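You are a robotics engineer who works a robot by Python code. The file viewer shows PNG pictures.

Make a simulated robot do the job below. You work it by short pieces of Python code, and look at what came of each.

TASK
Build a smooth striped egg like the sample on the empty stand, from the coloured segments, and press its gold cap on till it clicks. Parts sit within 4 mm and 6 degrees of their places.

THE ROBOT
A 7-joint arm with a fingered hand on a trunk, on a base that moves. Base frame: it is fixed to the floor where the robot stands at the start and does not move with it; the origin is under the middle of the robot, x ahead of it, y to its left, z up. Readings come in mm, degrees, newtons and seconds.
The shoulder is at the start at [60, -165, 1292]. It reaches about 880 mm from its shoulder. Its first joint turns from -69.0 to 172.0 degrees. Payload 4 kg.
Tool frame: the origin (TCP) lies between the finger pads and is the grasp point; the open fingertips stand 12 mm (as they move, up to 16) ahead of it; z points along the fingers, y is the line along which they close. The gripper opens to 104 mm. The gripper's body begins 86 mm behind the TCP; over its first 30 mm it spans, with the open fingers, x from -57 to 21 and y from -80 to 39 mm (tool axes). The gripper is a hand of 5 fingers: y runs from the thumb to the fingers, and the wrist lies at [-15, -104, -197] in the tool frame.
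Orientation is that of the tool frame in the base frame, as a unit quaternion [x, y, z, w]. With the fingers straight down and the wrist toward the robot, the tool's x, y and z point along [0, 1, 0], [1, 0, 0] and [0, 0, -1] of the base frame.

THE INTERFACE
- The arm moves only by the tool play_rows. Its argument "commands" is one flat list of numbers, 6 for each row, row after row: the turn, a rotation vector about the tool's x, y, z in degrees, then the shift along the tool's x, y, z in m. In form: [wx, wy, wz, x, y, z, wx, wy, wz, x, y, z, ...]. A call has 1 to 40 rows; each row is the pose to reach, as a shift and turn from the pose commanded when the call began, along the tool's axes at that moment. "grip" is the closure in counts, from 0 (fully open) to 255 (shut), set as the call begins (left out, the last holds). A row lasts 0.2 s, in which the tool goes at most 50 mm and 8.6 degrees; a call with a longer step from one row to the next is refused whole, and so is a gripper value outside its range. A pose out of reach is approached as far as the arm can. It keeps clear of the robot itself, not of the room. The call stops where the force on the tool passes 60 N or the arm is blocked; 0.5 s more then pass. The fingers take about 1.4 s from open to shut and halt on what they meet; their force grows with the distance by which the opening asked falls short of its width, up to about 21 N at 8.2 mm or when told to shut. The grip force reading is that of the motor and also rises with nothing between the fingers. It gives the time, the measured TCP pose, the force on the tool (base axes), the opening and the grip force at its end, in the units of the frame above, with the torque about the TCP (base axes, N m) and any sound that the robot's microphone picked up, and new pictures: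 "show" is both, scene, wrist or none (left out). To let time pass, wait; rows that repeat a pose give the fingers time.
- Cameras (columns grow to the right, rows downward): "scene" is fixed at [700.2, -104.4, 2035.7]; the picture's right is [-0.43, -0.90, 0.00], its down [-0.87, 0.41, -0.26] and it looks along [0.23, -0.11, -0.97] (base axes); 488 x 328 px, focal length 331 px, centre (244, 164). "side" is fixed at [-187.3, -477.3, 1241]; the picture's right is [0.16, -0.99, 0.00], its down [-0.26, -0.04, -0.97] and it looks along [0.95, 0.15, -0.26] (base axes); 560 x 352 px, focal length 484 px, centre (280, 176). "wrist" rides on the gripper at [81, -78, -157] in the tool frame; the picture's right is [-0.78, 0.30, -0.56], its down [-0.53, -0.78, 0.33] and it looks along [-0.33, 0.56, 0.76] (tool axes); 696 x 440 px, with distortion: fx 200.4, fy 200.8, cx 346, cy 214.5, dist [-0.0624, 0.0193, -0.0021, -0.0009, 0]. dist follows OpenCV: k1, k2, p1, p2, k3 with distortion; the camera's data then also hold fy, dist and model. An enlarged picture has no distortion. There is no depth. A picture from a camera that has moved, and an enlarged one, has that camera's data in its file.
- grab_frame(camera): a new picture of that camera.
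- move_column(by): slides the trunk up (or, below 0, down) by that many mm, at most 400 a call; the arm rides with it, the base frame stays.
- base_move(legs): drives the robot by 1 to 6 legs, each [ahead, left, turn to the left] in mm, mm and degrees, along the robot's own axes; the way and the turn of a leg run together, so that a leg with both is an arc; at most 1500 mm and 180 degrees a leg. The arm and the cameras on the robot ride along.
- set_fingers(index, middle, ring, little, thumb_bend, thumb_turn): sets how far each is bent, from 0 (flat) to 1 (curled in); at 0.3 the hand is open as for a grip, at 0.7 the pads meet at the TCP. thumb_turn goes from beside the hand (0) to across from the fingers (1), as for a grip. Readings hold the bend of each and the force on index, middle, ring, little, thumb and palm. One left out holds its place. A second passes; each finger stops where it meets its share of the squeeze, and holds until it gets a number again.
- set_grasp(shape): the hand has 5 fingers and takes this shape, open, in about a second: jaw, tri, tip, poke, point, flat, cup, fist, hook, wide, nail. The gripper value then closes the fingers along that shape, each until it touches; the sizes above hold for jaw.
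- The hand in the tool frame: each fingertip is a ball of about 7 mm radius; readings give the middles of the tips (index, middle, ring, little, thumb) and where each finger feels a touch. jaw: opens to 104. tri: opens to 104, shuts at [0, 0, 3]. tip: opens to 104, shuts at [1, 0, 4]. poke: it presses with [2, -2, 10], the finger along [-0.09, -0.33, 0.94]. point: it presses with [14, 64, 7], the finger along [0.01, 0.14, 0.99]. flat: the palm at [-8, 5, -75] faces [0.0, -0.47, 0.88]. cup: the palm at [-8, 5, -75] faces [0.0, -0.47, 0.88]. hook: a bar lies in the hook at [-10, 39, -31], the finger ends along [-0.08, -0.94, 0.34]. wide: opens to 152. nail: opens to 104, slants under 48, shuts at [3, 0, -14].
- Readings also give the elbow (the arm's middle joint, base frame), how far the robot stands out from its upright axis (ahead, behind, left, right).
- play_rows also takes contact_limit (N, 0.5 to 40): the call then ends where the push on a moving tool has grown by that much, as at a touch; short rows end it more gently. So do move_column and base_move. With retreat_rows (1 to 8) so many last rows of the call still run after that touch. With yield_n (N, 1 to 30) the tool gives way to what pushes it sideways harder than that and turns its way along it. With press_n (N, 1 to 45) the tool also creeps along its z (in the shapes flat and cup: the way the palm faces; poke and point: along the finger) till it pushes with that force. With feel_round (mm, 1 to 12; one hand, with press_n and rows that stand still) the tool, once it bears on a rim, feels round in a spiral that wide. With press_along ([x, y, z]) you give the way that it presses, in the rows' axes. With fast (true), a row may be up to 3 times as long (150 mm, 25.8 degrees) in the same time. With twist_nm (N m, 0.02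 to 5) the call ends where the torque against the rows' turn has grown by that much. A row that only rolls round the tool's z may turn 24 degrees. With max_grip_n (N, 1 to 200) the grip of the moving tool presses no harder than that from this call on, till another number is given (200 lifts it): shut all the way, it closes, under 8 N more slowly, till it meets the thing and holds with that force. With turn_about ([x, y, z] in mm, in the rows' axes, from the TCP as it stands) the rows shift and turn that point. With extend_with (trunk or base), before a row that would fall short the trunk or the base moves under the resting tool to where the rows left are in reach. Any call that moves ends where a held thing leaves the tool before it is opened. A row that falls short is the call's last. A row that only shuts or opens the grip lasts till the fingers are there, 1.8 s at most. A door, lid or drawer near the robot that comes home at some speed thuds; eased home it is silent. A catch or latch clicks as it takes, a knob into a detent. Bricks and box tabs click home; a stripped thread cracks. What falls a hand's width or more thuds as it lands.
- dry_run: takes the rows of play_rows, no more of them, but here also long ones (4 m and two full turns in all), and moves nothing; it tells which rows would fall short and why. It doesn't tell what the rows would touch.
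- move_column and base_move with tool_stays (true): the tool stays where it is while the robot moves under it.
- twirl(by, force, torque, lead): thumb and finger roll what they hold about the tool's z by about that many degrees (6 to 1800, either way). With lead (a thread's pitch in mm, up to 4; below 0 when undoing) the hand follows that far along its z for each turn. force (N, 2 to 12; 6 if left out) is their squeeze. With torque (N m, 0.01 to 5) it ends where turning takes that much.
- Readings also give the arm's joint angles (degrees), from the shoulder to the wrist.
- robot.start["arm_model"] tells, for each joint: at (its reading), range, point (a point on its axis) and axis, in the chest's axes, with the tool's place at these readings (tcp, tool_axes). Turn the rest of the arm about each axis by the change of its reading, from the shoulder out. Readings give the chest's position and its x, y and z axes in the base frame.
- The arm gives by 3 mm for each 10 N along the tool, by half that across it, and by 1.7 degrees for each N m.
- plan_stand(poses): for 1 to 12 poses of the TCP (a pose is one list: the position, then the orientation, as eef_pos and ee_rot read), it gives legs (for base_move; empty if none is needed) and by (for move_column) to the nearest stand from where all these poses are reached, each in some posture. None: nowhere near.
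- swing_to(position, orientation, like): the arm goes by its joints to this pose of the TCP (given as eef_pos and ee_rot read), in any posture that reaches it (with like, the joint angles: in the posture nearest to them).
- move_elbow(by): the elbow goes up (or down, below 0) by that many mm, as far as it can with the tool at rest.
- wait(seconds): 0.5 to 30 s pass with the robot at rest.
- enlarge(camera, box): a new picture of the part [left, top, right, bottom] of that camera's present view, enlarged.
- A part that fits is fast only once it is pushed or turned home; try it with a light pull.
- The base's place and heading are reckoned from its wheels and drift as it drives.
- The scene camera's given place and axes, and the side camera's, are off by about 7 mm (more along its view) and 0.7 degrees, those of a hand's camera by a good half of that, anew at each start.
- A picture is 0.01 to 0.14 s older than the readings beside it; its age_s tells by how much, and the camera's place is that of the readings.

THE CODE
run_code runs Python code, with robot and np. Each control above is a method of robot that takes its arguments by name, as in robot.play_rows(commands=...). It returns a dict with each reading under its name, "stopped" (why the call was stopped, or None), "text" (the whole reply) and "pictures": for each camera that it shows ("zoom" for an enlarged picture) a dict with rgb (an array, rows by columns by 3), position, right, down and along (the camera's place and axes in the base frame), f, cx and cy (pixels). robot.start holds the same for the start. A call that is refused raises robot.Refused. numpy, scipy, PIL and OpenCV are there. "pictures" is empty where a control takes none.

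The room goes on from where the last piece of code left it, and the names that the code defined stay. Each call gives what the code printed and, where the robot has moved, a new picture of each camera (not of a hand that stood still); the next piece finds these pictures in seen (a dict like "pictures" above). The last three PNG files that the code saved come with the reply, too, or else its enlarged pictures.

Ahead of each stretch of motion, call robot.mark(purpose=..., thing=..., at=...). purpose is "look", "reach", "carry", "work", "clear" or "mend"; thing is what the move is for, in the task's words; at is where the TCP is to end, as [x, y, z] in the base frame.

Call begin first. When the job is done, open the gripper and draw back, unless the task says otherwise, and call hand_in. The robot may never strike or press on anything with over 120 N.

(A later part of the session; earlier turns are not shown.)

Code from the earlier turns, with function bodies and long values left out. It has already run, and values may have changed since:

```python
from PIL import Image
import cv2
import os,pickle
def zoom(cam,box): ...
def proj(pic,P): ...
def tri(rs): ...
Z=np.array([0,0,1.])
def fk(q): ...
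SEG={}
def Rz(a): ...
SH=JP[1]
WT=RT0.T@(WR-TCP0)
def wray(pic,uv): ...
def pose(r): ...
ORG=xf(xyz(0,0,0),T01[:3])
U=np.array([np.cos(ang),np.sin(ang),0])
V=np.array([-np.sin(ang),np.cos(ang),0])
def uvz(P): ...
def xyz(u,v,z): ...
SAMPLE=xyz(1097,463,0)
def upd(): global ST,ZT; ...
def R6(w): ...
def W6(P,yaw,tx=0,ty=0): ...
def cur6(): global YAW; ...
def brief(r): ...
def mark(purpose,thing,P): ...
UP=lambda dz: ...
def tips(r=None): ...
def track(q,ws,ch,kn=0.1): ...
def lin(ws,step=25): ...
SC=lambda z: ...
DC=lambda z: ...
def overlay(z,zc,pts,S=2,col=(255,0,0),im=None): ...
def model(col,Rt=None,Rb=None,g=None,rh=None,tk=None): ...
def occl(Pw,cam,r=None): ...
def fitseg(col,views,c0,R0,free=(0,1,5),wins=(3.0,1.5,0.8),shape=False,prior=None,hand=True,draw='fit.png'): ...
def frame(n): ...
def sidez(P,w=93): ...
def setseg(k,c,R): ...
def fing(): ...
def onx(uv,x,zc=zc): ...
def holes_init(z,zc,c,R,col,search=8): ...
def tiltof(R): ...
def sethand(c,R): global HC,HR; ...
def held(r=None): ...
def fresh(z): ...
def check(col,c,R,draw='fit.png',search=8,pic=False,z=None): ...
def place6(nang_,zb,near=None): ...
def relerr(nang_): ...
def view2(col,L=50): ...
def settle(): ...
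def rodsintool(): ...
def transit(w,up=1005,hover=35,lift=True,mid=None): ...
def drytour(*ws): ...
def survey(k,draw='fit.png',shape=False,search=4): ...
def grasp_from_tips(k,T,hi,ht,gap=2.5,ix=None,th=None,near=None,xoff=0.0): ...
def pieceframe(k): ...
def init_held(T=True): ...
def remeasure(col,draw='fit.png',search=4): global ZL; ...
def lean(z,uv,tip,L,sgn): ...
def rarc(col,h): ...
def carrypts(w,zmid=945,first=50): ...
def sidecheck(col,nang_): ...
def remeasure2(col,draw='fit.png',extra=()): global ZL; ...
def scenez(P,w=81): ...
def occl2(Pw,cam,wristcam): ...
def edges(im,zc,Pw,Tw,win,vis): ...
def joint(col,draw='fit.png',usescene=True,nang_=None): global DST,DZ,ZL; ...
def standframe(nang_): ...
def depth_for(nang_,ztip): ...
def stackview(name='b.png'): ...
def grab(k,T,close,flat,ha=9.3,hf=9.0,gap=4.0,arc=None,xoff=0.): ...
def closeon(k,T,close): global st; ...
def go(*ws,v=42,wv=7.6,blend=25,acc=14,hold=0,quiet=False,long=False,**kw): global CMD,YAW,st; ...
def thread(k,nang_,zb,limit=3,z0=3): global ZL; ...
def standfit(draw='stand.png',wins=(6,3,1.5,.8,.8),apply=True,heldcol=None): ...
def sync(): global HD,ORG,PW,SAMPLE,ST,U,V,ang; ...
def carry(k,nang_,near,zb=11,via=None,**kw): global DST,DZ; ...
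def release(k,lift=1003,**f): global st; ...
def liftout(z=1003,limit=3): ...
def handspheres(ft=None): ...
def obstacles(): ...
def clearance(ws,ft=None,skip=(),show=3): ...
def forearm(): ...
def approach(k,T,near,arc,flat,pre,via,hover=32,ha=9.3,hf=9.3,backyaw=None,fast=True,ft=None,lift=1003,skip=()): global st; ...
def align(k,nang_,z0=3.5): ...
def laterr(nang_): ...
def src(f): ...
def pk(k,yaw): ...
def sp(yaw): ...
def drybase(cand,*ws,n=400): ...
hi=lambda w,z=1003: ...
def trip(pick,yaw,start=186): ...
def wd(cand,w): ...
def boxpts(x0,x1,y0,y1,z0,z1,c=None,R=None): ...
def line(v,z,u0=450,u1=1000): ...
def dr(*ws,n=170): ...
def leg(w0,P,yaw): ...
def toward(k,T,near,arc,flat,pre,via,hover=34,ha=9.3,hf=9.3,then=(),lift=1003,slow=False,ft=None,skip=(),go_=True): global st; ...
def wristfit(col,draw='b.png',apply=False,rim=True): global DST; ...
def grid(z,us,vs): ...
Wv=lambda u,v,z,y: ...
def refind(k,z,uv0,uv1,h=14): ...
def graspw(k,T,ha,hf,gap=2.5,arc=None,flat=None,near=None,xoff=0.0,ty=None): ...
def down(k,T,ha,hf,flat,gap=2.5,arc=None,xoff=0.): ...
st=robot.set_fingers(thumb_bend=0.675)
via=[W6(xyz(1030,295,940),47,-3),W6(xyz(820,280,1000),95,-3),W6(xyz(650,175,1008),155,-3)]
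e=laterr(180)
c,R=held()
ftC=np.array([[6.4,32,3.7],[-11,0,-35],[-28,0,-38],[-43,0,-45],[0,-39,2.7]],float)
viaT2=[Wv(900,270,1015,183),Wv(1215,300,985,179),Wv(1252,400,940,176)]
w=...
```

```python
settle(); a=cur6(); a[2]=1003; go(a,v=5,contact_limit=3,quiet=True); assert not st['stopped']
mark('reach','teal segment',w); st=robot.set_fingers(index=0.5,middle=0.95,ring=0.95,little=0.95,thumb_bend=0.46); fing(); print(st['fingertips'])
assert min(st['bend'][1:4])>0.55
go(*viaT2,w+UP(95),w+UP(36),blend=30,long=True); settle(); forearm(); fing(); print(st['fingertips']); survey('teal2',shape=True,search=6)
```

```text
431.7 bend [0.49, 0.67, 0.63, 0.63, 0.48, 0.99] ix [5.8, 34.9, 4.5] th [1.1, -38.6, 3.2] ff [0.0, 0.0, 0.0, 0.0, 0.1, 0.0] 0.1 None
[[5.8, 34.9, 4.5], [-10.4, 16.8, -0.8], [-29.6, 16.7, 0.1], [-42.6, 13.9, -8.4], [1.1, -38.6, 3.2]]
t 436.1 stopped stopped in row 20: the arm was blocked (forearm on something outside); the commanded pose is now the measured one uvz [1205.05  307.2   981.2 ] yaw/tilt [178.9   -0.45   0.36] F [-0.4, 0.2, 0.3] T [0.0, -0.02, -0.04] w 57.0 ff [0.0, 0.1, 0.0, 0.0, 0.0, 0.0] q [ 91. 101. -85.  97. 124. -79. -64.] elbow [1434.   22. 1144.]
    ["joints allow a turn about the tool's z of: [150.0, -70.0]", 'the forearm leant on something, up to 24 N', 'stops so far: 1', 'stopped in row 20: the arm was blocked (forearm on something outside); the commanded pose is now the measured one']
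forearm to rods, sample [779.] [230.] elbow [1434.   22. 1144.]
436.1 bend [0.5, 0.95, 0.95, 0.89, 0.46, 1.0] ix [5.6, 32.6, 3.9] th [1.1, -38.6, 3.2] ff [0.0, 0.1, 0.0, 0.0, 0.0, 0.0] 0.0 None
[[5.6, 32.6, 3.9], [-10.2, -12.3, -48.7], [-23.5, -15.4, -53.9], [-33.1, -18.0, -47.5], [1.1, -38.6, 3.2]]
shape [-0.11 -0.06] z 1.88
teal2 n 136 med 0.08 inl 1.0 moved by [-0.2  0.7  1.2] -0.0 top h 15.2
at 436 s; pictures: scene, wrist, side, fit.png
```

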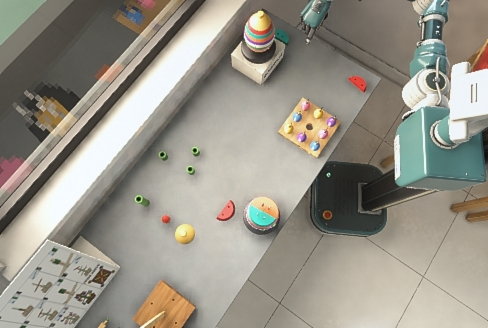

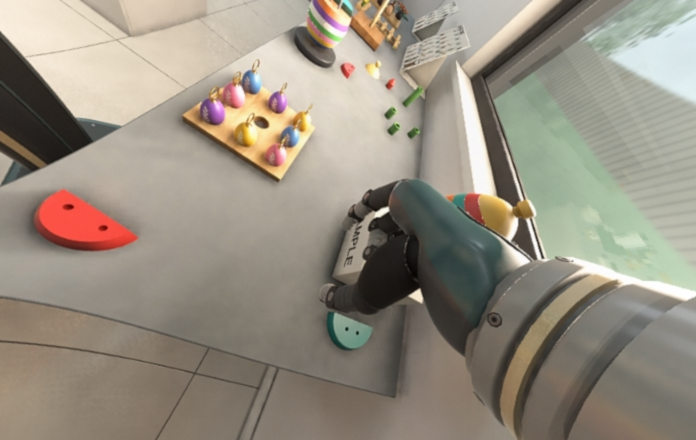

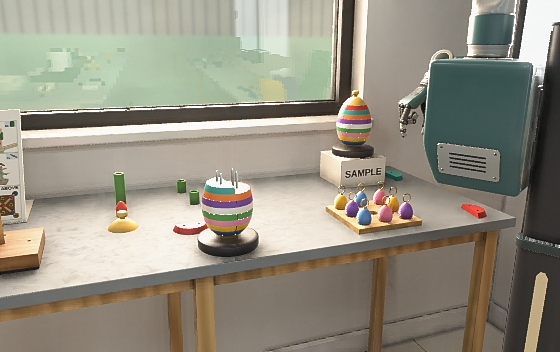

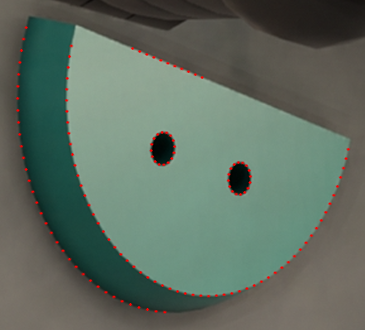

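```python
print(st['text'][:1500]); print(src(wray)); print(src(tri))
base=robot.grab_frame(camera='wrist')['pictures']['wrist']; p,R=pose(st)
camp=R.T@(base['position']-p); camR=R.T@np.stack([base['right'],base['down'],base['along']],1)
def wr(w,uv):
    Rw=R6(w); d=dict(base); d['position']=w[:3]+Rw@camp; M=Rw@camR; d['right'],d['down'],d['along']=M.T
    xy=cv2.undistortPoints(np.array([[uv]],float),np.array([[200.4,0,346],[0,200.8,214.5],[0,0,1]]),np.array([-0.0624,0.0193,-0.0021,-0.0009,0]))[0,0]
    v=M@np.r_[xy,1]; return d['position'],v/np.linalg.norm(v)
pb=robot.grab_frame(camera='side')['pictures']['side']; dc=DC(pb); v=dc['along']+dc['right']*(510-280)/484+dc['down']*(80-176)/484
rays=[wr(W6(xyz(936,452.9,847),0.98,-5.23,0),(560,112)),wr(W6(xyz(558.8,80,996.9),1.53,-1.28,-.12),(485,41)),(dc['position'],v/np.linalg.norm(v))]
A=sum(np.eye(3)-np.outer(d,d) for o,d in rays); b=sum((np.eye(3)-np.outer(d,d))@o for o,d in rays); P=np.linalg.solve(A,b); print('corner',uvz(P).round(),[np.linalg.norm(np.cross(P-o,d)).round() for o,d in rays])
Image.fromarray(zoom('side',[400,0,560,200])['rgb']).save('a.png'); Image.fromarray(zoom('scene',[290,0,488,130])['rgb']).save('b.png')
```

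```text
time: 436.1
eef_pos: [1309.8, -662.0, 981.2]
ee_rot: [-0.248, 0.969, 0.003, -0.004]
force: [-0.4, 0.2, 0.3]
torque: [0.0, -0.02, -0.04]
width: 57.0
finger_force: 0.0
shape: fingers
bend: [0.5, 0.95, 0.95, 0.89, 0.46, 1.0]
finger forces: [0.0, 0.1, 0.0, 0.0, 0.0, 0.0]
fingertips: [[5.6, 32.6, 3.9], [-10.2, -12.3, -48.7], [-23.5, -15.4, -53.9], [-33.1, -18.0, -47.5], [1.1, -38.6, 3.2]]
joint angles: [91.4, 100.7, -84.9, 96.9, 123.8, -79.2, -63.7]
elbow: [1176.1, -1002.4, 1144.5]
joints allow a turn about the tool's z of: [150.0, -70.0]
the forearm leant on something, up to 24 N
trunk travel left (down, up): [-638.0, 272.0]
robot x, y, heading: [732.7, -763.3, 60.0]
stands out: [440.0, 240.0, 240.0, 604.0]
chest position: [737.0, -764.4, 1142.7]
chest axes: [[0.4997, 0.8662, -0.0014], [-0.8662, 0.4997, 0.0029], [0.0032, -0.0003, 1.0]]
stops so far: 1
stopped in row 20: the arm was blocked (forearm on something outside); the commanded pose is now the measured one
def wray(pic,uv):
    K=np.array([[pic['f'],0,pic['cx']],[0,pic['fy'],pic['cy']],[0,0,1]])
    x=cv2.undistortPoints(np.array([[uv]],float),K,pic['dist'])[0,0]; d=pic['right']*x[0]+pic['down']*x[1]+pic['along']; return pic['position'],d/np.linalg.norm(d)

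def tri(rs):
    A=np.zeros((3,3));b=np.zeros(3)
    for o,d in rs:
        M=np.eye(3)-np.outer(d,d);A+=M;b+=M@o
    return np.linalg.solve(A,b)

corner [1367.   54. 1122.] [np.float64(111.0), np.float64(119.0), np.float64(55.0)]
at 436 s; pictures: a.png, b.png
```

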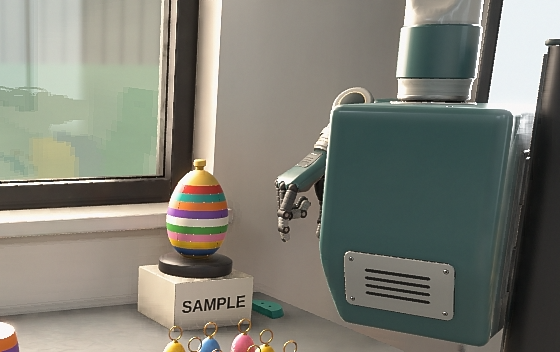

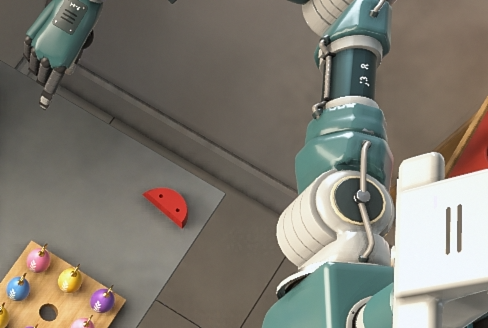

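```python
import glob
fs=sorted(glob.glob('pics/*.png'),key=lambda f:int(os.path.basename(f).split('_')[0]) if os.path.basename(f).split('_')[0].isdigit() else -1)
print(len(fs)); ws_=[f for f in fs if 'wrist' in f]; print(ws_[-90:])
im=Image.open(ws_[-1]); print(im.info)
```

```text
1139
['pics/972_wrist.png', 'pics/973_wrist.png', 'pics/976_wrist.png', 'pics/978_wrist.png', 'pics/979_wrist.png', 'pics/980_wrist.png', 'pics/982_wrist.png', 'pics/984_wrist.png', 'pics/985_wrist.png', 'pics/986_wrist.png', 'pics/989_wrist.png', 'pics/990_wrist.png', 'pics/992_wrist.png', 'pics/995_wrist.png', 'pics/996_wrist.png', 'pics/998_wrist.png', 'pics/1000_wrist.png', 'pics/1001_wrist.png', 'pics/1003_wrist.png', 'pics/1006_wrist.png', 'pics/1007_wrist.png', 'pics/1011_wrist.png', 'pics/1014_wrist.png', 'pics/1015_wrist.png', 'pics/1020_wrist.png', 'pics/1021_wrist.png', 'pics/1024_wrist.png', 'pics/1027_wrist.png', 'pics/1028_wrist.png', 'pics/1030_wrist.png', 'pics/1046_wrist.png', 'pics/1049_wrist.png', 'pics/1050_wrist.png', 'pics/1051_wrist.png', 'pics/1054_wrist.png', 'pics/1055_wrist.png', 'pics/1056_wrist.png', 'pics/1060_wrist.png', 'pics/1061_wrist.png', 'pics/1064_wrist.png', 'pics/1066_wrist.png', 'pics/1068_wrist.png', 'pics/1069_wrist.png', 'pics/1070_wrist.png', 'pics/1073_wrist.png', 'pics/1074_wrist.png', 'pics/1077_wrist.png', 'pics/1080_wrist.png', 'pics/1081_wrist.png', 'pics/1085_wrist.png', 'pics/1088_wrist.png', 'pics/1089_wrist.png', 'pics/1094_wrist.png', 'pics/1095_wrist.png', 'pics/1098_wrist.png', 'pics/1102_wrist.png', 'pics/1103_wrist.png', 'pics/1104_wrist.png', 'pics/1109_wrist.png', 'pics/1110_wrist.png', 'pics/1113_wrist.png', 'pics/1115_wrist.png', 'pics/1116_wrist.png', 'pics/1119_wrist.png', 'pics/1120_wrist.png', 'pics/1121_wrist.png', 'pics/1124_wrist.png',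 'pics/1125_wrist.png', 'pics/1127_wrist.png', 'pics/1129_wrist.png', 'pics/1130_wrist.png', 'pics/1132_wrist.png', 'pics/1135_wrist.png', 'pics/1136_wrist.png', 'pics/1140_wrist.png', 'pics/1142_wrist.png', 'pics/1143_wrist.png', 'pics/1148_wrist.png', 'pics/1149_wrist.png', 'pics/1152_wrist.png', 'pics/1155_wrist.png', 'pics/1156_wrist.png', 'pics/1158_wrist.png', 'pics/1159_wrist.png', 'pics/1160_wrist.png', 'pics/1164_wrist.png', 'pics/1165_wrist.png', 'pics/1166_wrist.png', 'pics/1168_wrist.png', 'pics/1169_wrist.png']
{}
at 436 s; pictures: none, as the robot has not moved
```

```python
idx=lambda f:int(os.path.basename(f).split('_')[0])
sel=[];last=None
for f in ws_:
    if 885<=idx(f)<=1010 or 1098<=idx(f)<=1127:
        a_=np.array(Image.open(f).convert('RGB'))
        if last is None or np.abs(a_.astype(int)-last).mean()>5: sel.append((idx(f),a_))
        last=a_.astype(int)
print([s[0] for s in sel])
tl=[cv2.putText(cv2.resize(a_,(348,220)),str(i),(5,20),0,.7,(255,0,0),2) for i,a_ in sel][:16]
while len(tl)%4: tl.append(np.zeros_like(tl[0]))
Image.fromarray(np.vstack([np.hstack(tl[i:i+4]) for i in range(0,len(tl),4)])).save('a.png')
```

```text
[885, 886, 888, 890, 891, 893, 896, 897, 901, 904, 917, 922, 930, 931, 932, 939, 945, 953, 958, 959, 965, 967, 969, 976, 978, 979, 980, 984, 985, 995, 996, 998, 1000, 1001, 1006, 1007, 1098, 1102, 1104, 1109, 1113, 1119, 1120, 1121, 1127]
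at 436 s; pictures: a.png
```

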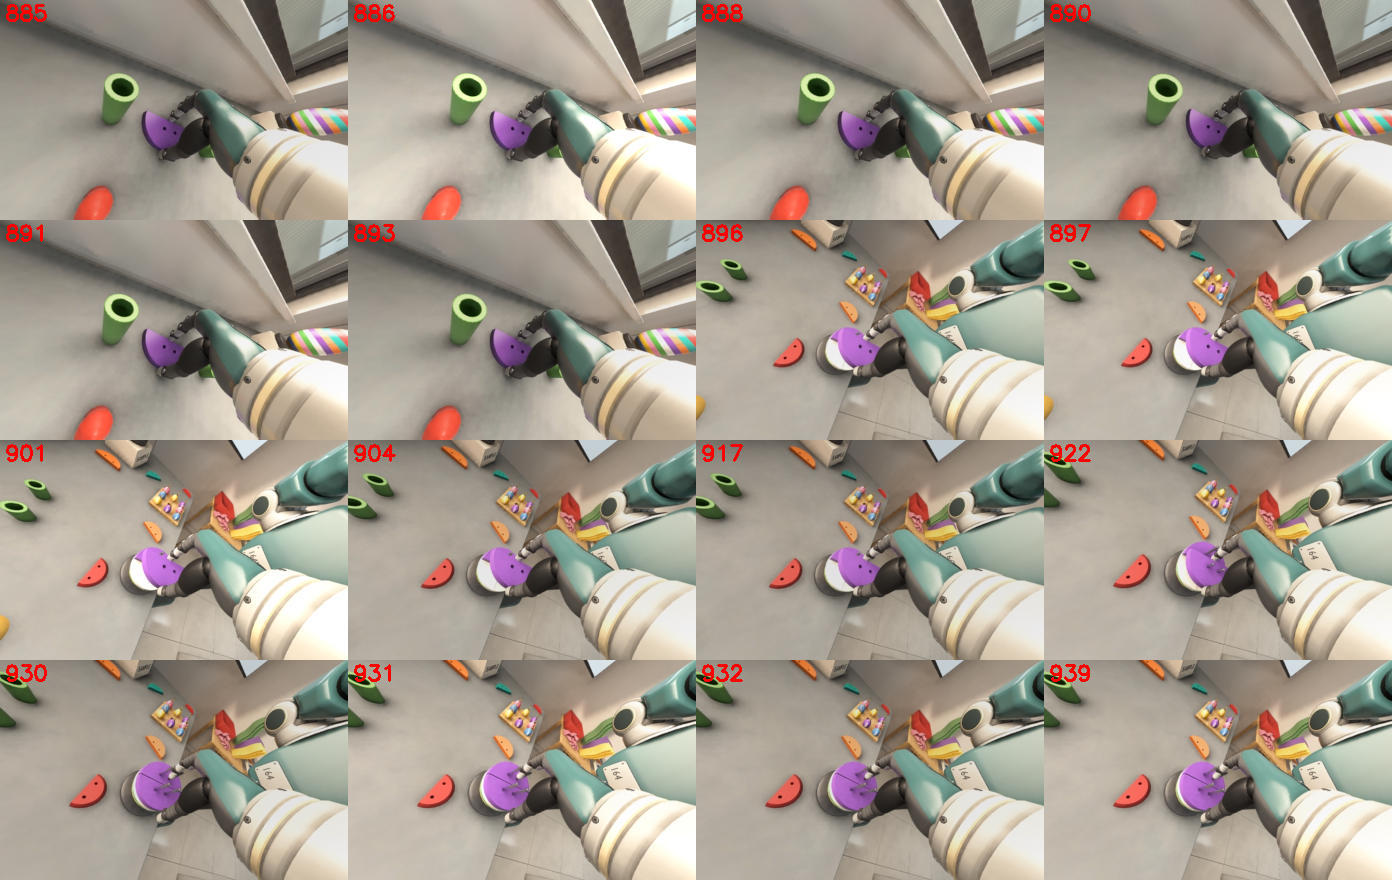

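```python
KW=np.array([[200.4,0,346],[0,200.8,214.5],[0,0,1]]); DW=np.array([-0.0624,0.0193,-0.0021,-0.0009,0])
def rect(i,w,az=0,el=0,f=330,size=(690,480)):
    im=np.array(Image.open('pics/%d_wrist.png'%i).convert('RGB')); Rw=R6(w); M=Rw@camR; pos=w[:3]+Rw@camp
    al=(U*np.cos(np.radians(az))+V*np.sin(np.radians(az)))*np.cos(np.radians(el))+Z*np.sin(np.radians(el)); ri=np.cross(al,Z); ri/=np.linalg.norm(ri); dn=np.cross(al,ri)
    xx,yy=np.meshgrid(np.arange(size[0])-size[0]/2,np.arange(size[1])-size[1]/2); d=(al+ri*(xx/f)[...,None]+dn*(yy/f)[...,None])@M
    ok=(d[...,2]>0.2*np.linalg.norm(d,axis=2)); x=d[...,0]/np.maximum(d[...,2],1e-3); y=d[...,1]/np.maximum(d[...,2],1e-3); r2=x*x+y*y; k=1+DW[0]*r2+DW[1]*r2*r2
    mx=np.where(ok,(x*k+2*DW[2]*x*y+DW[3]*(r2+2*x*x))*200.4+346,-9); my=np.where(ok,(y*k+DW[2]*(r2+2*y*y)+2*DW[3]*x*y)*200.8+214.5,-9)
    o=cv2.remap(im,mx.astype(np.float32),my.astype(np.float32),cv2.INTER_CUBIC); print(i,'camera at',uvz(pos).round())
    return o,dict(position=pos,right=ri,down=dn,along=al,f=f,cx=size[0]/2,cy=size[1]/2)
RV=[rect(896,W6(xyz(558.82,80.01,996.9),1.53,-1.28,-.12),az=-10),rect(953,W6(xyz(936.02,452.88,847),.98,-5.23,0),az=-25),rect(980,W6(xyz(937.74,464.34,830.8),-14.72,-1.91,6.57),az=-25),rect(1113,W6(xyz(1092.64,297.27,847.8),39.89,-4.58,.16),az=0)]
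Image.fromarray(np.vstack([np.hstack([RV[0][0],RV[1][0]]),np.hstack([RV[2][0],RV[3][0]])])).save('a.png')
```

```text
896 camera at [ 477.  160. 1154.]
953 camera at [844. 533. 999.]
980 camera at [874. 546. 996.]
1113 camera at [ 972.  302. 1001.]
at 436 s; pictures: a.png
```

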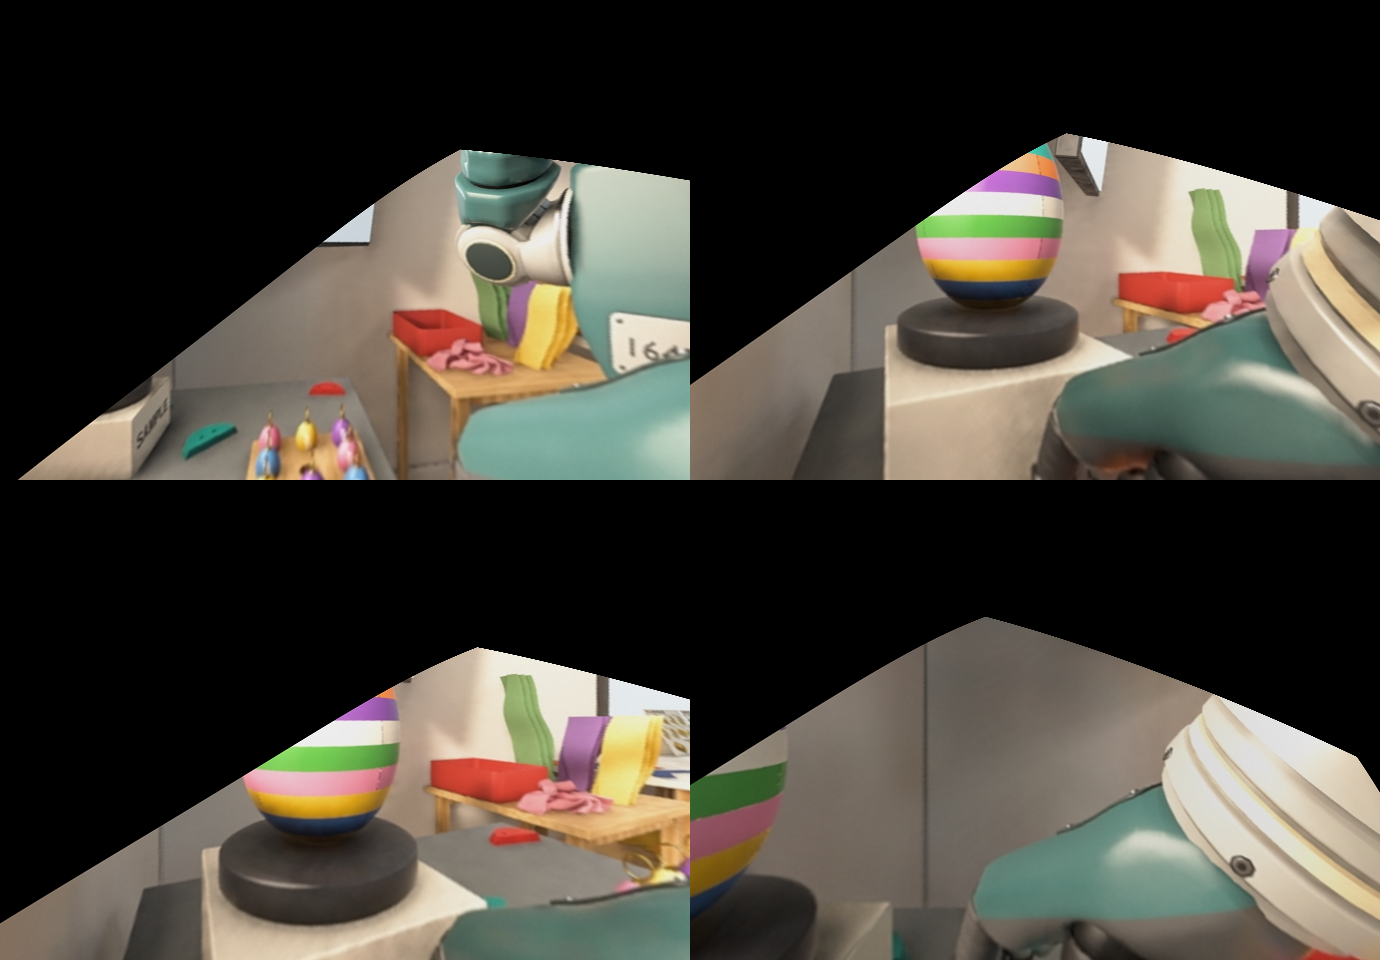

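```python
def rr(j,uv):
    c=RV[j][1]; d=c['along']+c['right']*(uv[0]-c['cx'])/c['f']+c['down']*(uv[1]-c['cy'])/c['f']; return c['position'],d/np.linalg.norm(d)
Pn=tri([rr(1,(378,166)),rays[2]]); Pf=tri([rr(0,(370,245)),rr(1,(410,195))]); print('near',uvz(Pn).round(),[np.linalg.norm(np.cross(Pn-o,d)).round() for o,d in (rr(1,(378,166)),rays[2])],'far',uvz(Pf).round())
PA_,PB_=np.array([1405,185.]),np.array([1830,-185.])
def paneld(P):
    Q=np.c_[(P-ORG)@U,(P-ORG)@V]; e=(PB_-PA_); t=np.clip((Q-PA_)@e/(e@e),0,1.3); h=np.maximum(np.linalg.norm(Q-PA_-t[:,None]*e,axis=1)-20,0)
    return np.hypot(h,np.maximum(1140-P[:,2],0))
def armpts(S,E,W):
    t=np.linspace(0,1,14)[:,None]; return np.r_[S+(E-S)*t,E+(W-E)*t]
def armsim(ws,dz=0,q=None,show=True):
    c=np.array(st['chest position'])+Z*dz; Rc=Rz(st['robot x, y, heading'][2]); q=np.array(st['joint angles']) if q is None else q; o=[]
    for w in lin(ws,30):
        q,worst,err,mm,ez=track(q,[w],(c,Rc)); pp,RR_,ps,ax=fk(q); S=c+Rc@SH; E=c+Rc@ps[3]; W=w[:3]+R6(w)@WT; A=armpts(S,E,W)
        ds=np.hypot(np.linalg.norm((A-SAMPLE)[:,:2],axis=1),np.maximum(A[:,2]-1050,0)).min()-56-55
        o.append([*uvz(w[:3]),*uvz(E),paneld(A).min()-55,ds,A[:,2].min()-55,err])
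    o=np.array(o)
    if show: print('min to panel %.0f, sample %.0f, lowest %.0f, err %.0f'%(o[:,6].min(),o[:,7].min(),o[:,8].min(),o[:,9].max())); print(o[::max(1,len(o)//10)].round().astype(int))
    return q
p,R=pose(st); c=np.array(st['chest position']); Rc=Rz(st['robot x, y, heading'][2])
print('now: forearm axis to panel',paneld(armpts(c+Rc@SH,np.array(st['elbow']),p+R@WT)).min())
w,_=graspw('teal2',False,12,8.5,arc=(1.1,-38.6,3.2),flat=(6,20,4),near=181,gap=3); a=cur6()+UP(-90)
back=[Wv(1240,380,880,177),Wv(1170,295,885,180),Wv(900,290,900,182),Wv(730,200,1000,182),hi(sp(181)),sp(181)]
q=armsim([a,Wv(1245,390,880,176),w+UP(36),w,w+UP(45),*back],dz=-90)
```

```text
near [1431.  183. 1146.] [np.float64(5.0), np.float64(5.0)] far [1805. -175. 1146.]
now: forearm axis to panel 15.420862711870946
min to panel 17, sample 49, lowest 962, err 0
[[1221  335  887 1423   43 1055   17  148  998    0]
 [1246  425  866 1376  114 1054   30  141  998    0]
 [1247  460  860 1342  148 1053   41  135  998    0]
 [1217  352  882 1415   57 1056   20  137  998    0]
 [1140  294  887 1422   45 1057   30  104  998    0]
 [1050  293  892 1391   96 1056   42   57  998    0]
 [ 960  291  897 1340  150 1056   45   53  998    0]
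 [ 876  277  914 1279  191 1062   77   93  998    0]
 [ 803  239  957 1217  216 1085  124  128  998    0]
 [ 730  200 1000 1144  225 1115  190  139  998    0]
 [ 652  142 1002 1064  218 1133  257  150  998    0]
 [ 574   85 1003  982  189 1146  311  201  998    0]]
at 436 s; pictures: none, as the robot has not moved
```

```python
PA_=np.array([1425,185.]); CMD=None
a=cur6(); a[:3]-=U*25; mark('mend','teal segment',a+UP(-115))
go(a,v=12,acc=8); st=robot.move_column(by=-115); CMD=None; settle(); brief(st); print(uvz(st['chest position']))
w,_=graspw('teal2',False,12,8.5,arc=(1.1,-38.6,3.2),flat=(6,20,4),near=181,gap=3); w[2]-=SEG['teal2']['c'][2]-ZT-14
ws=[Wv(1245,322,866,177),Wv(1250,400,858,175),w+UP(34)]
print(clearance([cur6(),*ws,w],show=4)); print(dr(*ws,w,w+UP(40))); q=armsim([cur6(),*ws,w])
```

```text
t 437.9 stopped None uvz [1182.62  306.68  980.3 ] yaw/tilt [178.79  -0.47   0.47] F [-0.1, -0.1, -0.1] T [-0.03, -0.02, 0.03] w 57.0 ff [0.1, 0.1, 0.1, 0.0, 0.1, 0.0] q [ 91.  99. -84. 100. 123. -77. -60.] elbow [1432.   35. 1146.]
    ["joints allow a turn about the tool's z of: [140.0, -70.0]", 'the forearm leant on something, up to 6 N', 'stops so far: 1']
t 439.8 stopped None uvz [1185.17  307.    866.11] yaw/tilt [178.79  -0.36   0.36] F [-0.7, -0.5, -0.5] T [0.01, 0.01, -0.02] w 57.0 ff [0.1, 0.1, 0.0, 0.0, 0.0, 0.0] q [ 91.  99. -84.  99. 123. -77. -60.] elbow [1430.   34. 1029.]
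    ['stops so far: 1']
[1010.28 -239.74 1028.2 ]
clearance [('box', 14), ('sample', 36), ('sampletop', 55), ('sill', 75)]
14.298432620363656
every row is in reach
min to panel 38, sample 135, lowest 961, err 0
[[1215  315  866 1432   27 1031   43  151  974    0]
 [1245  322  866 1433   24 1031   38  175  974    0]
 [1248  361  862 1418   56 1031   43  162  974    0]
 [1250  400  858 1397   89 1031   48  154  974    0]
 [1248  430  853 1374  118 1031   55  142  974    0]
 [1247  460  848 1344  148 1032   67  135  974    0]
 [1247  460  814 1344  148 1022   79  135  961    0]]
at 440 s; pictures: scene, wrist, side
```

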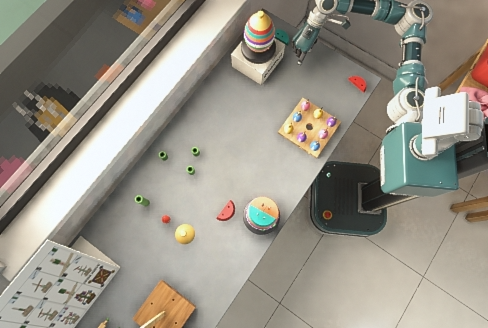

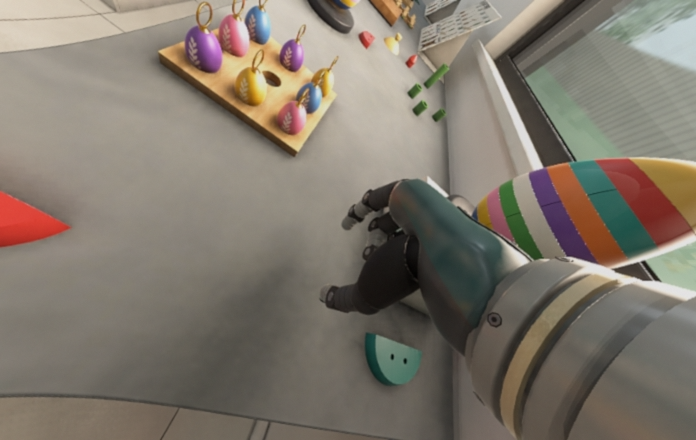

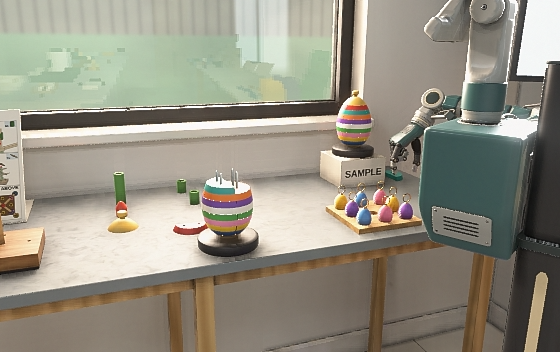

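```python
def boxedges(u0,u1,v0,v1,z0,z1):
    P=[]
    for t in np.linspace(0,1,14):
        for a in(0,1):
            for b in(0,1): P+=[xyz(u0+(u1-u0)*t,(v0,v1)[a],(z0,z1)[b]),xyz((u0,u1)[a],v0+(v1-v0)*t,(z0,z1)[b]),xyz((u0,u1)[a],(v0,v1)[b],z0+(z1-z0)*t)]
    return np.array(P)
B=boxedges(1018,1176,389,538,ZT,891)
za=zoom('scene',[225,15,315,90]); a_=overlay(za,SC(za),B,S=2); Image.fromarray(a_).save('a.png')
o,c=rect(1113,W6(xyz(1092.64,297.27,847.8),39.89,-4.58,.16),az=45,el=-35,f=500,size=(900,600))
for q in proj(c,B): cv2.circle(o,tuple(int(v) for v in q),1,(255,0,0),-1)
Image.fromarray(o).save('b.png')
```

```text
1113 camera at [ 972.  302. 1001.]
at 440 s; pictures: a.png, b.png
```

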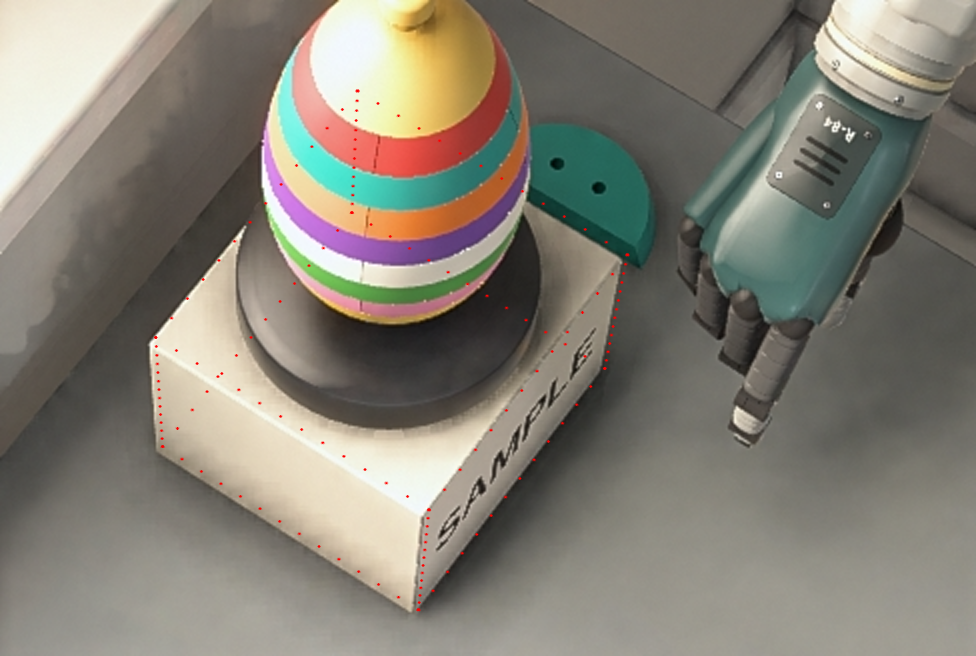

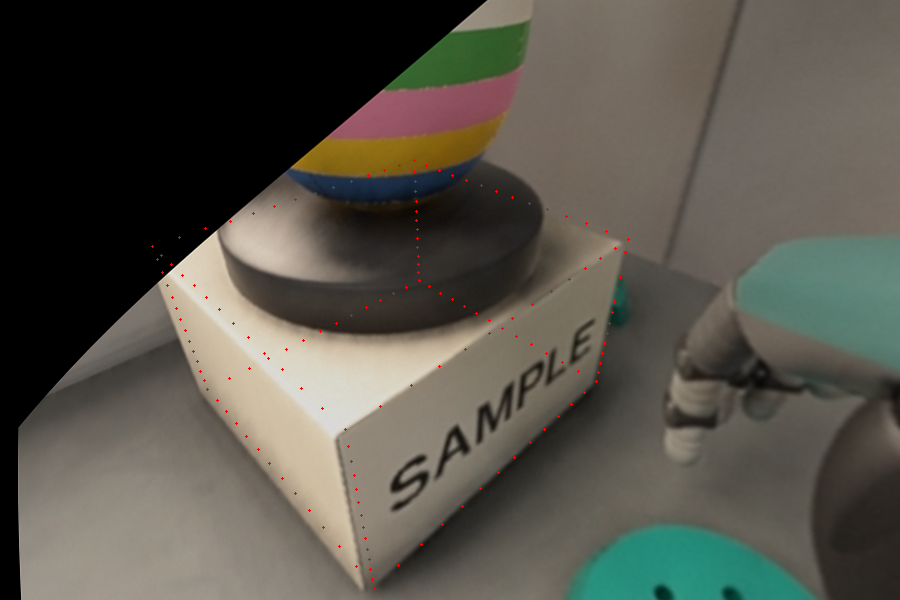

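```python
mark('reach','teal segment',w)
go(*ws,v=26,blend=14,long=True); settle(); fing(); print(st['fingertips']); survey('teal2',shape=True,search=6); pieceframe('teal2')
```

```text
t 442.2 stopped None uvz [1244.42  457.98  849.3 ] yaw/tilt [176.2    2.45   0.1 ] F [-0.4, -0.8, -0.5] T [0.01, 0.02, -0.02] w 57.0 ff [0.0, 0.0, 0.0, 0.0, 0.1, 0.0] q [ 89.  76. -82.  51. 119. -89. -80.] elbow [1348.  145. 1028.]
    ["joints allow a turn about the tool's z of: [230.0, -30.0]", 'stops so far: 1']
442.2 bend [0.5, 0.95, 0.95, 0.95, 0.46, 1.0] ix [5.6, 32.6, 3.9] th [1.1, -38.6, 3.2] ff [0.0, 0.0, 0.0, 0.0, 0.1, 0.0] 0.1 None
[[5.6, 32.6, 3.9], [-10.2, -12.3, -48.7], [-23.5, -15.4, -53.9], [-33.9, -14.1, -58.9], [1.1, -38.6, 3.2]]
shape [-0.16 -0.07] z 0.03
teal2 n 147 med 0.14 inl 1.0 moved by [-0.9 -0.6 -0.5] -0.0 top h 14.7
tips in piece frame [[-1.4, -15.9, 28.4], [-13.8, 27.8, 82.9], [-26.9, 31.7, 88.2], [-37.4, 31.0, 93.1], [-0.3, 55.4, 32.2]]
at 442 s; pictures: scene, wrist, side, fit.png
```

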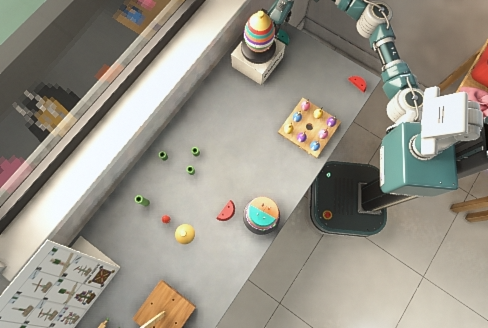

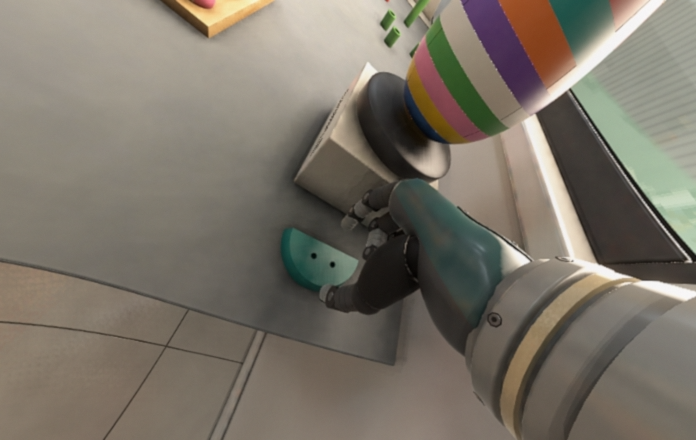

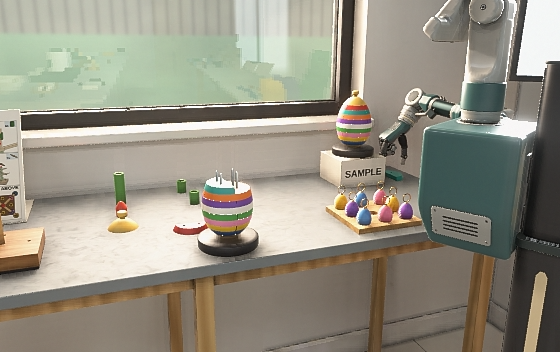

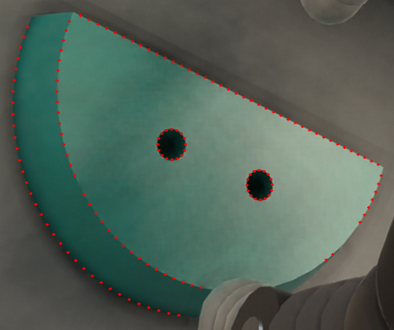

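```python
t=down('teal2',False,11.3,8.6,(6.0,20,4))
if 9.8<t[4,2]+14<12.8: closeon('teal2',False,dict(index=0.668)); brief(st)
```

```text
[1246.59  458.53  814.57] [176.02   1.86   0.  ] room at the flat face 9.2
err [ 1.7  0.6 -1.4 -0.3  0.5 -0.3] [0.2, 0.5, 0.6] [0.1, 0.1, 0.0, 0.0, 0.0, 0.0]
teal2 n 119 med 0.18 inl 1.0 moved by [ 1.2  0.9 -0.9] -0.03 top h 13.8
tips in piece frame [[-1.9, -15.4, -6.5], [-13.6, 28.5, 48.0], [-26.6, 32.5, 53.3], [-37.1, 32.0, 58.3], [-0.1, 55.8, -2.9]]
445.0 bend [0.66, 0.95, 0.95, 0.95, 0.47, 0.99] ix [5.8, 12.3, 3.8] th [-0.5, -42.4, 3.0] ff [4.2, 0.0, 0.0, 0.1, 3.9, 0.0] 4.3 [[6.3, 6.7, 4.0], None, None, None, [-0.3, -38.5, 4.1]]
n 113 med 0.09 inl 0.98 arc up / roll [-1.7  0.3] top h 15.5 tips in piece frame [[-0.5, -1.6, -7.3], [-0.9, 53.3, -2.5]]
slip [ 0.43 -3.23  1.67] [-1.73 -0.3  -0.53]
t 445.0 stopped None uvz [1246.72  460.28  813.26] yaw/tilt [175.71   2.37  -0.25] F [-0.1, -0.2, 1.1] T [-0.03, -0.01, -0.01] w 40.8 ff [4.2, 0.0, 0.0, 0.1, 3.9, 0.0] q [ 83.  76. -82.  52. 122. -84. -82.] elbow [1352.  142. 1020.]
    ['mean force: [-0.14, -0.13, 0.1]', 'touch: [[6.3, 6.7, 4.0], -, -, -, [-0.3, -38.5, 4.1]]', 'stops so far: 1']
at 445 s; pictures: scene, wrist, side, fit.png
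```

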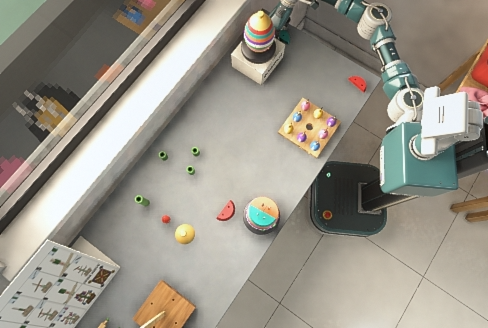

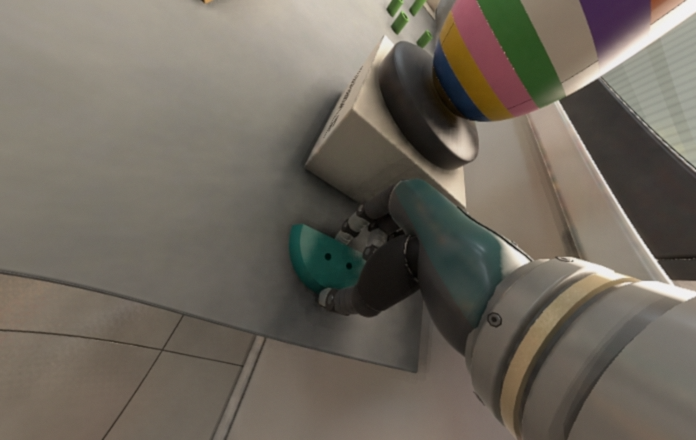

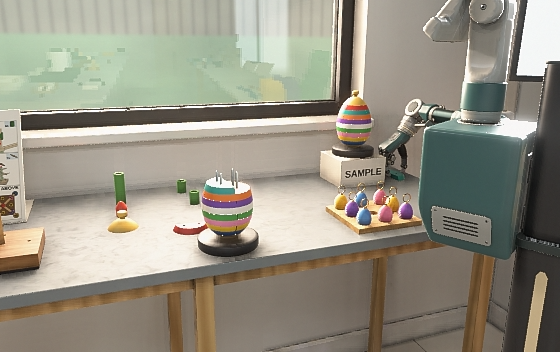

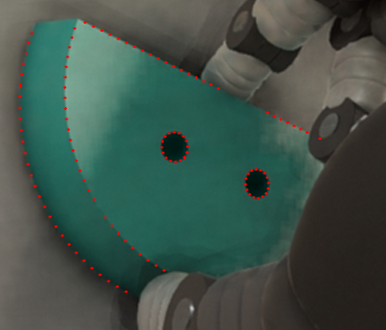

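```python
mark('carry','teal segment',cur6()+UP(10))
go(cur6()+UP(10),v=2.5,acc=3,quiet=True); settle(); fing(); remeasure('teal',search=6)
via=[W6(xyz(1246,350,866),176,3),W6(xyz(1180,295,875),178,3),W6(xyz(940,290,890),180,3),W6(xyz(730,205,1000),181,3)]
DST=np.zeros(3); DZ=0; e=place6(0,21,near=181)
print(clearance([cur6(),cur6()+UP(25),*via,e],show=4)); print(dr(cur6()+UP(25),*via,e,e+UP(-45))); q=armsim([cur6(),cur6()+UP(25),*via,e])
```

```text
446.4 bend [0.66, 0.95, 0.95, 0.95, 0.45, 1.0] ix [5.8, 12.3, 3.8] th [-2.2, -42.0, 3.3] ff [7.2, 0.1, 0.0, 0.0, 6.8, 0.0] 7.2 [[5.5, 8.0, 5.5], None, None, None, [-1.8, -36.5, 4.5]]
n 108 med 0.08 inl 0.99 arc up / roll [-2.7  0.1] top h 25.7 tips in piece frame [[-0.8, -1.6, -7.1], [-0.1, 53.0, -1.8]]
slip [ 0.31  0.22 -0.19] [-0.88  0.12  3.16]
clearance [('rods', 19), ('box', 22), ('egg', 41), ('sample', 43)]
19.3232298059786
every row is in reach
min to panel 38, sample 51, lowest 974, err 0
[[1246  461  849 1345  148 1029   69  136  974    0]
 [1246  387  860 1403   82 1032   46  143  974    0]
 [1213  322  870 1428   38 1035   39  138  974    0]
 [1150  294  877 1425   45 1035   52  106  974    0]
 [1090  293  881 1405   79 1033   62   72  974    0]
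 [1030  292  884 1377  116 1032   68   53  974    0]
 [ 970  291  888 1340  153 1032   74   55  974    0]
 [ 914  279  904 1300  182 1037   92   85  974    0]
 [ 861  258  931 1257  204 1050  119  113  974    0]
 [ 809  237  959 1207  220 1068  158  126  974    0]
 [ 756  216  986 1154  226 1088  204  131  974    0]
 [ 706  186 1001 1103  224 1106  248  135  974    0]
 [ 657  148 1002 1052  214 1120  287  152  974    0]
 [ 609  110 1004  999  194 1132  321  187  974    0]]
at 446 s; pictures: scene, wrist, side, fit.png
```

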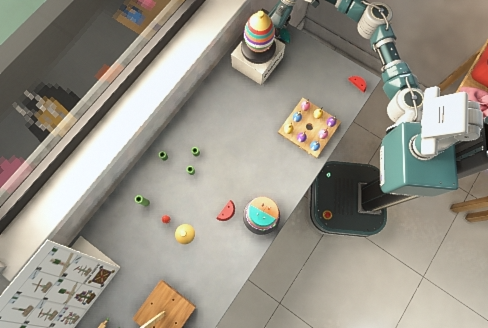

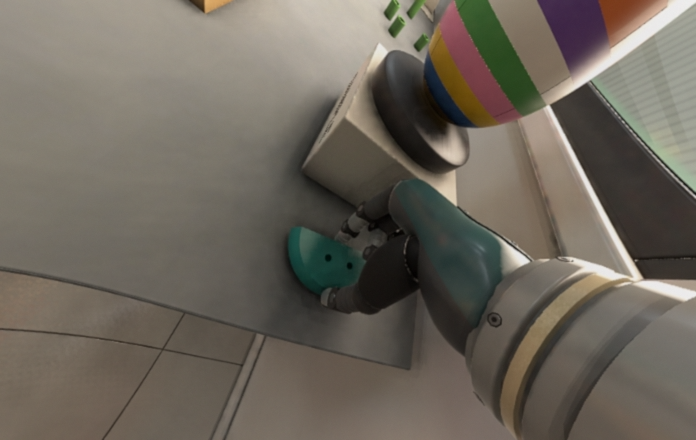

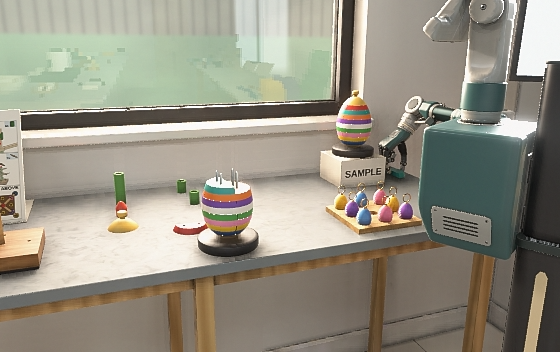

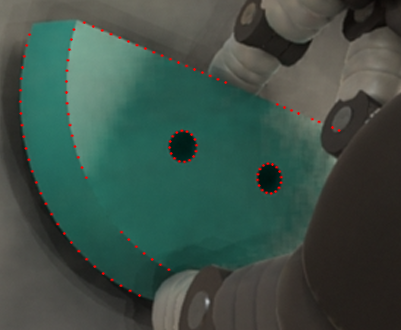

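```python
carry('teal2',0,181,via=via,first=25); print([l for l in st['text'].split('\n') if 'leant' in l])
```

```text
every row is in reach
t 452.3 stopped None uvz [581.56  88.17 997.9 ] yaw/tilt [178.1    4.81  -0.81] F [0.5, 0.2, 0.0] T [0.02, 0.01, 0.0] w 39.5 ff [6.9, 0.0, 0.0, 0.0, 6.7, 0.0] q [111.   6. -86.  82.  97. -69.  21.] elbow [ 979.  175. 1147.]
    ['mean force: [-0.15, 0.01, -0.29]', 'touch: [[6.3, 7.9, 4.9], -, -, -, [-1.7, -36.2, 4.7]]', "joints allow a turn about the tool's z of: [110.0, -80.0]", 'stops so far: 1']
452.3 bend [0.66, 0.95, 0.95, 0.95, 0.45, 1.0] ix [5.8, 12.3, 3.8] th [-2.2, -42.0, 3.3] ff [6.9, 0.0, 0.0, 0.0, 6.7, 0.0] 6.9 [[6.3, 7.9, 4.9], None, None, None, [-1.7, -36.2, 4.7]]
pts [114, 149, 68] 10 inl 0.98 arm offset [-0.54 -0.74  0.33] sd [0.17 0.16 0.33] slip [-0.57 -0.08 -0.46] [-0.85  0.11  0.44]
rel. to stand (chord, n, underside over tips) [ 0.61  0.27 12.43] rot [-0.95  0.11  0.39]
[]
at 452 s; pictures: scene, wrist, side, fit.png
```

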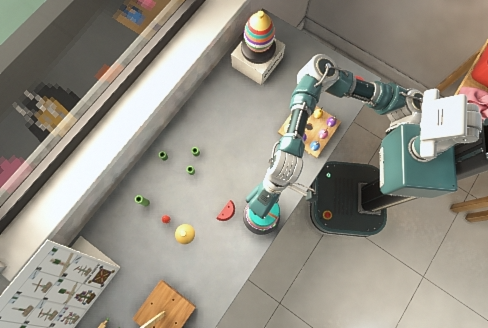

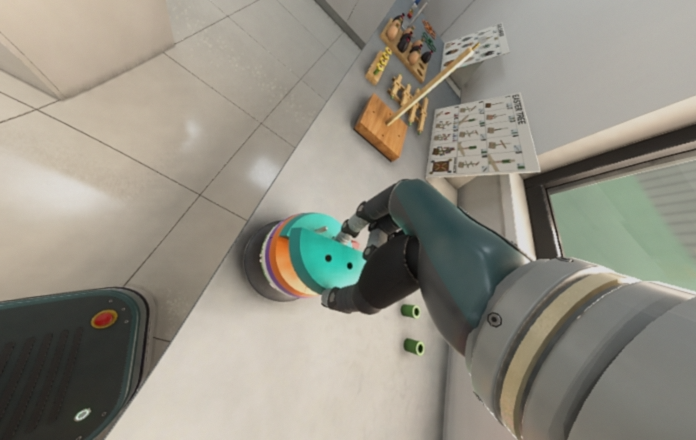

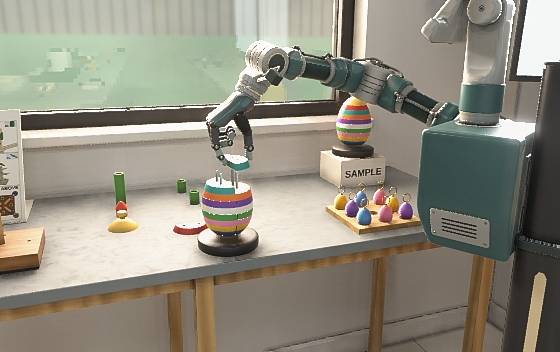

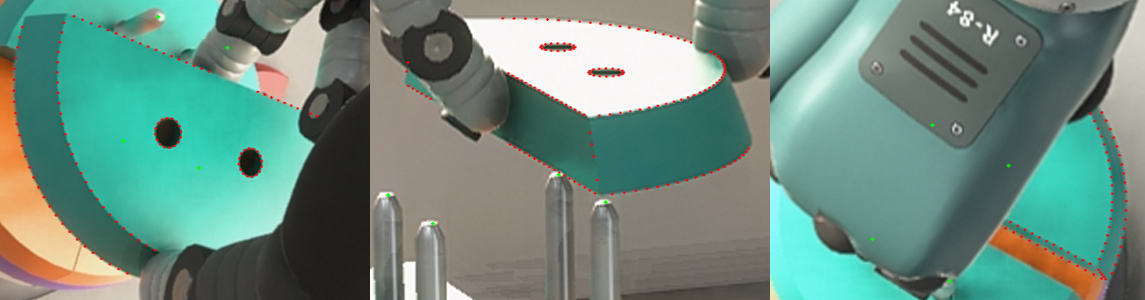

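```python
thread('teal2',0,-18,limit=2.0,z0=3)
```

```text
t 454.1 stopped None uvz [580.33  87.84 968.4 ] yaw/tilt [177.54   5.86  -0.82] F [0.1, -0.2, -0.7] T [0.01, 0.0, 0.01] w 39.4 ff [7.0, 0.0, 0.0, 0.1, 6.7, 0.0] q [108.   6. -87.  84.  95. -68.  23.] elbow [ 972.  179. 1132.]
    ['touch: [[5.1, 7.6, 4.2], -, -, -, [-1.8, -36.0, 5.2]]', "joints allow a turn about the tool's z of: [110.0, -90.0]", 'stops so far: 1']
454.1 bend [0.66, 0.95, 0.95, 0.95, 0.45, 1.0] ix [5.8, 12.3, 3.8] th [-2.2, -42.0, 3.3] ff [7.0, 0.0, 0.0, 0.1, 6.7, 0.0] 7.1 [[5.1, 7.6, 4.2], None, None, None, [-1.8, -36.0, 5.2]]
rel. to stand (chord, n, underside over tips) [ -0.06  -0.04 -19.03] rot [ 0.11 -0.01 -0.14]
rod tips in tool [[-3.0, 29.0, -9.0], [21.0, 25.0, -9.0], [-9.0, -6.0, -6.0], [14.0, -10.0, -5.0]]
at 454 s; pictures: scene, wrist, side, b.png
```

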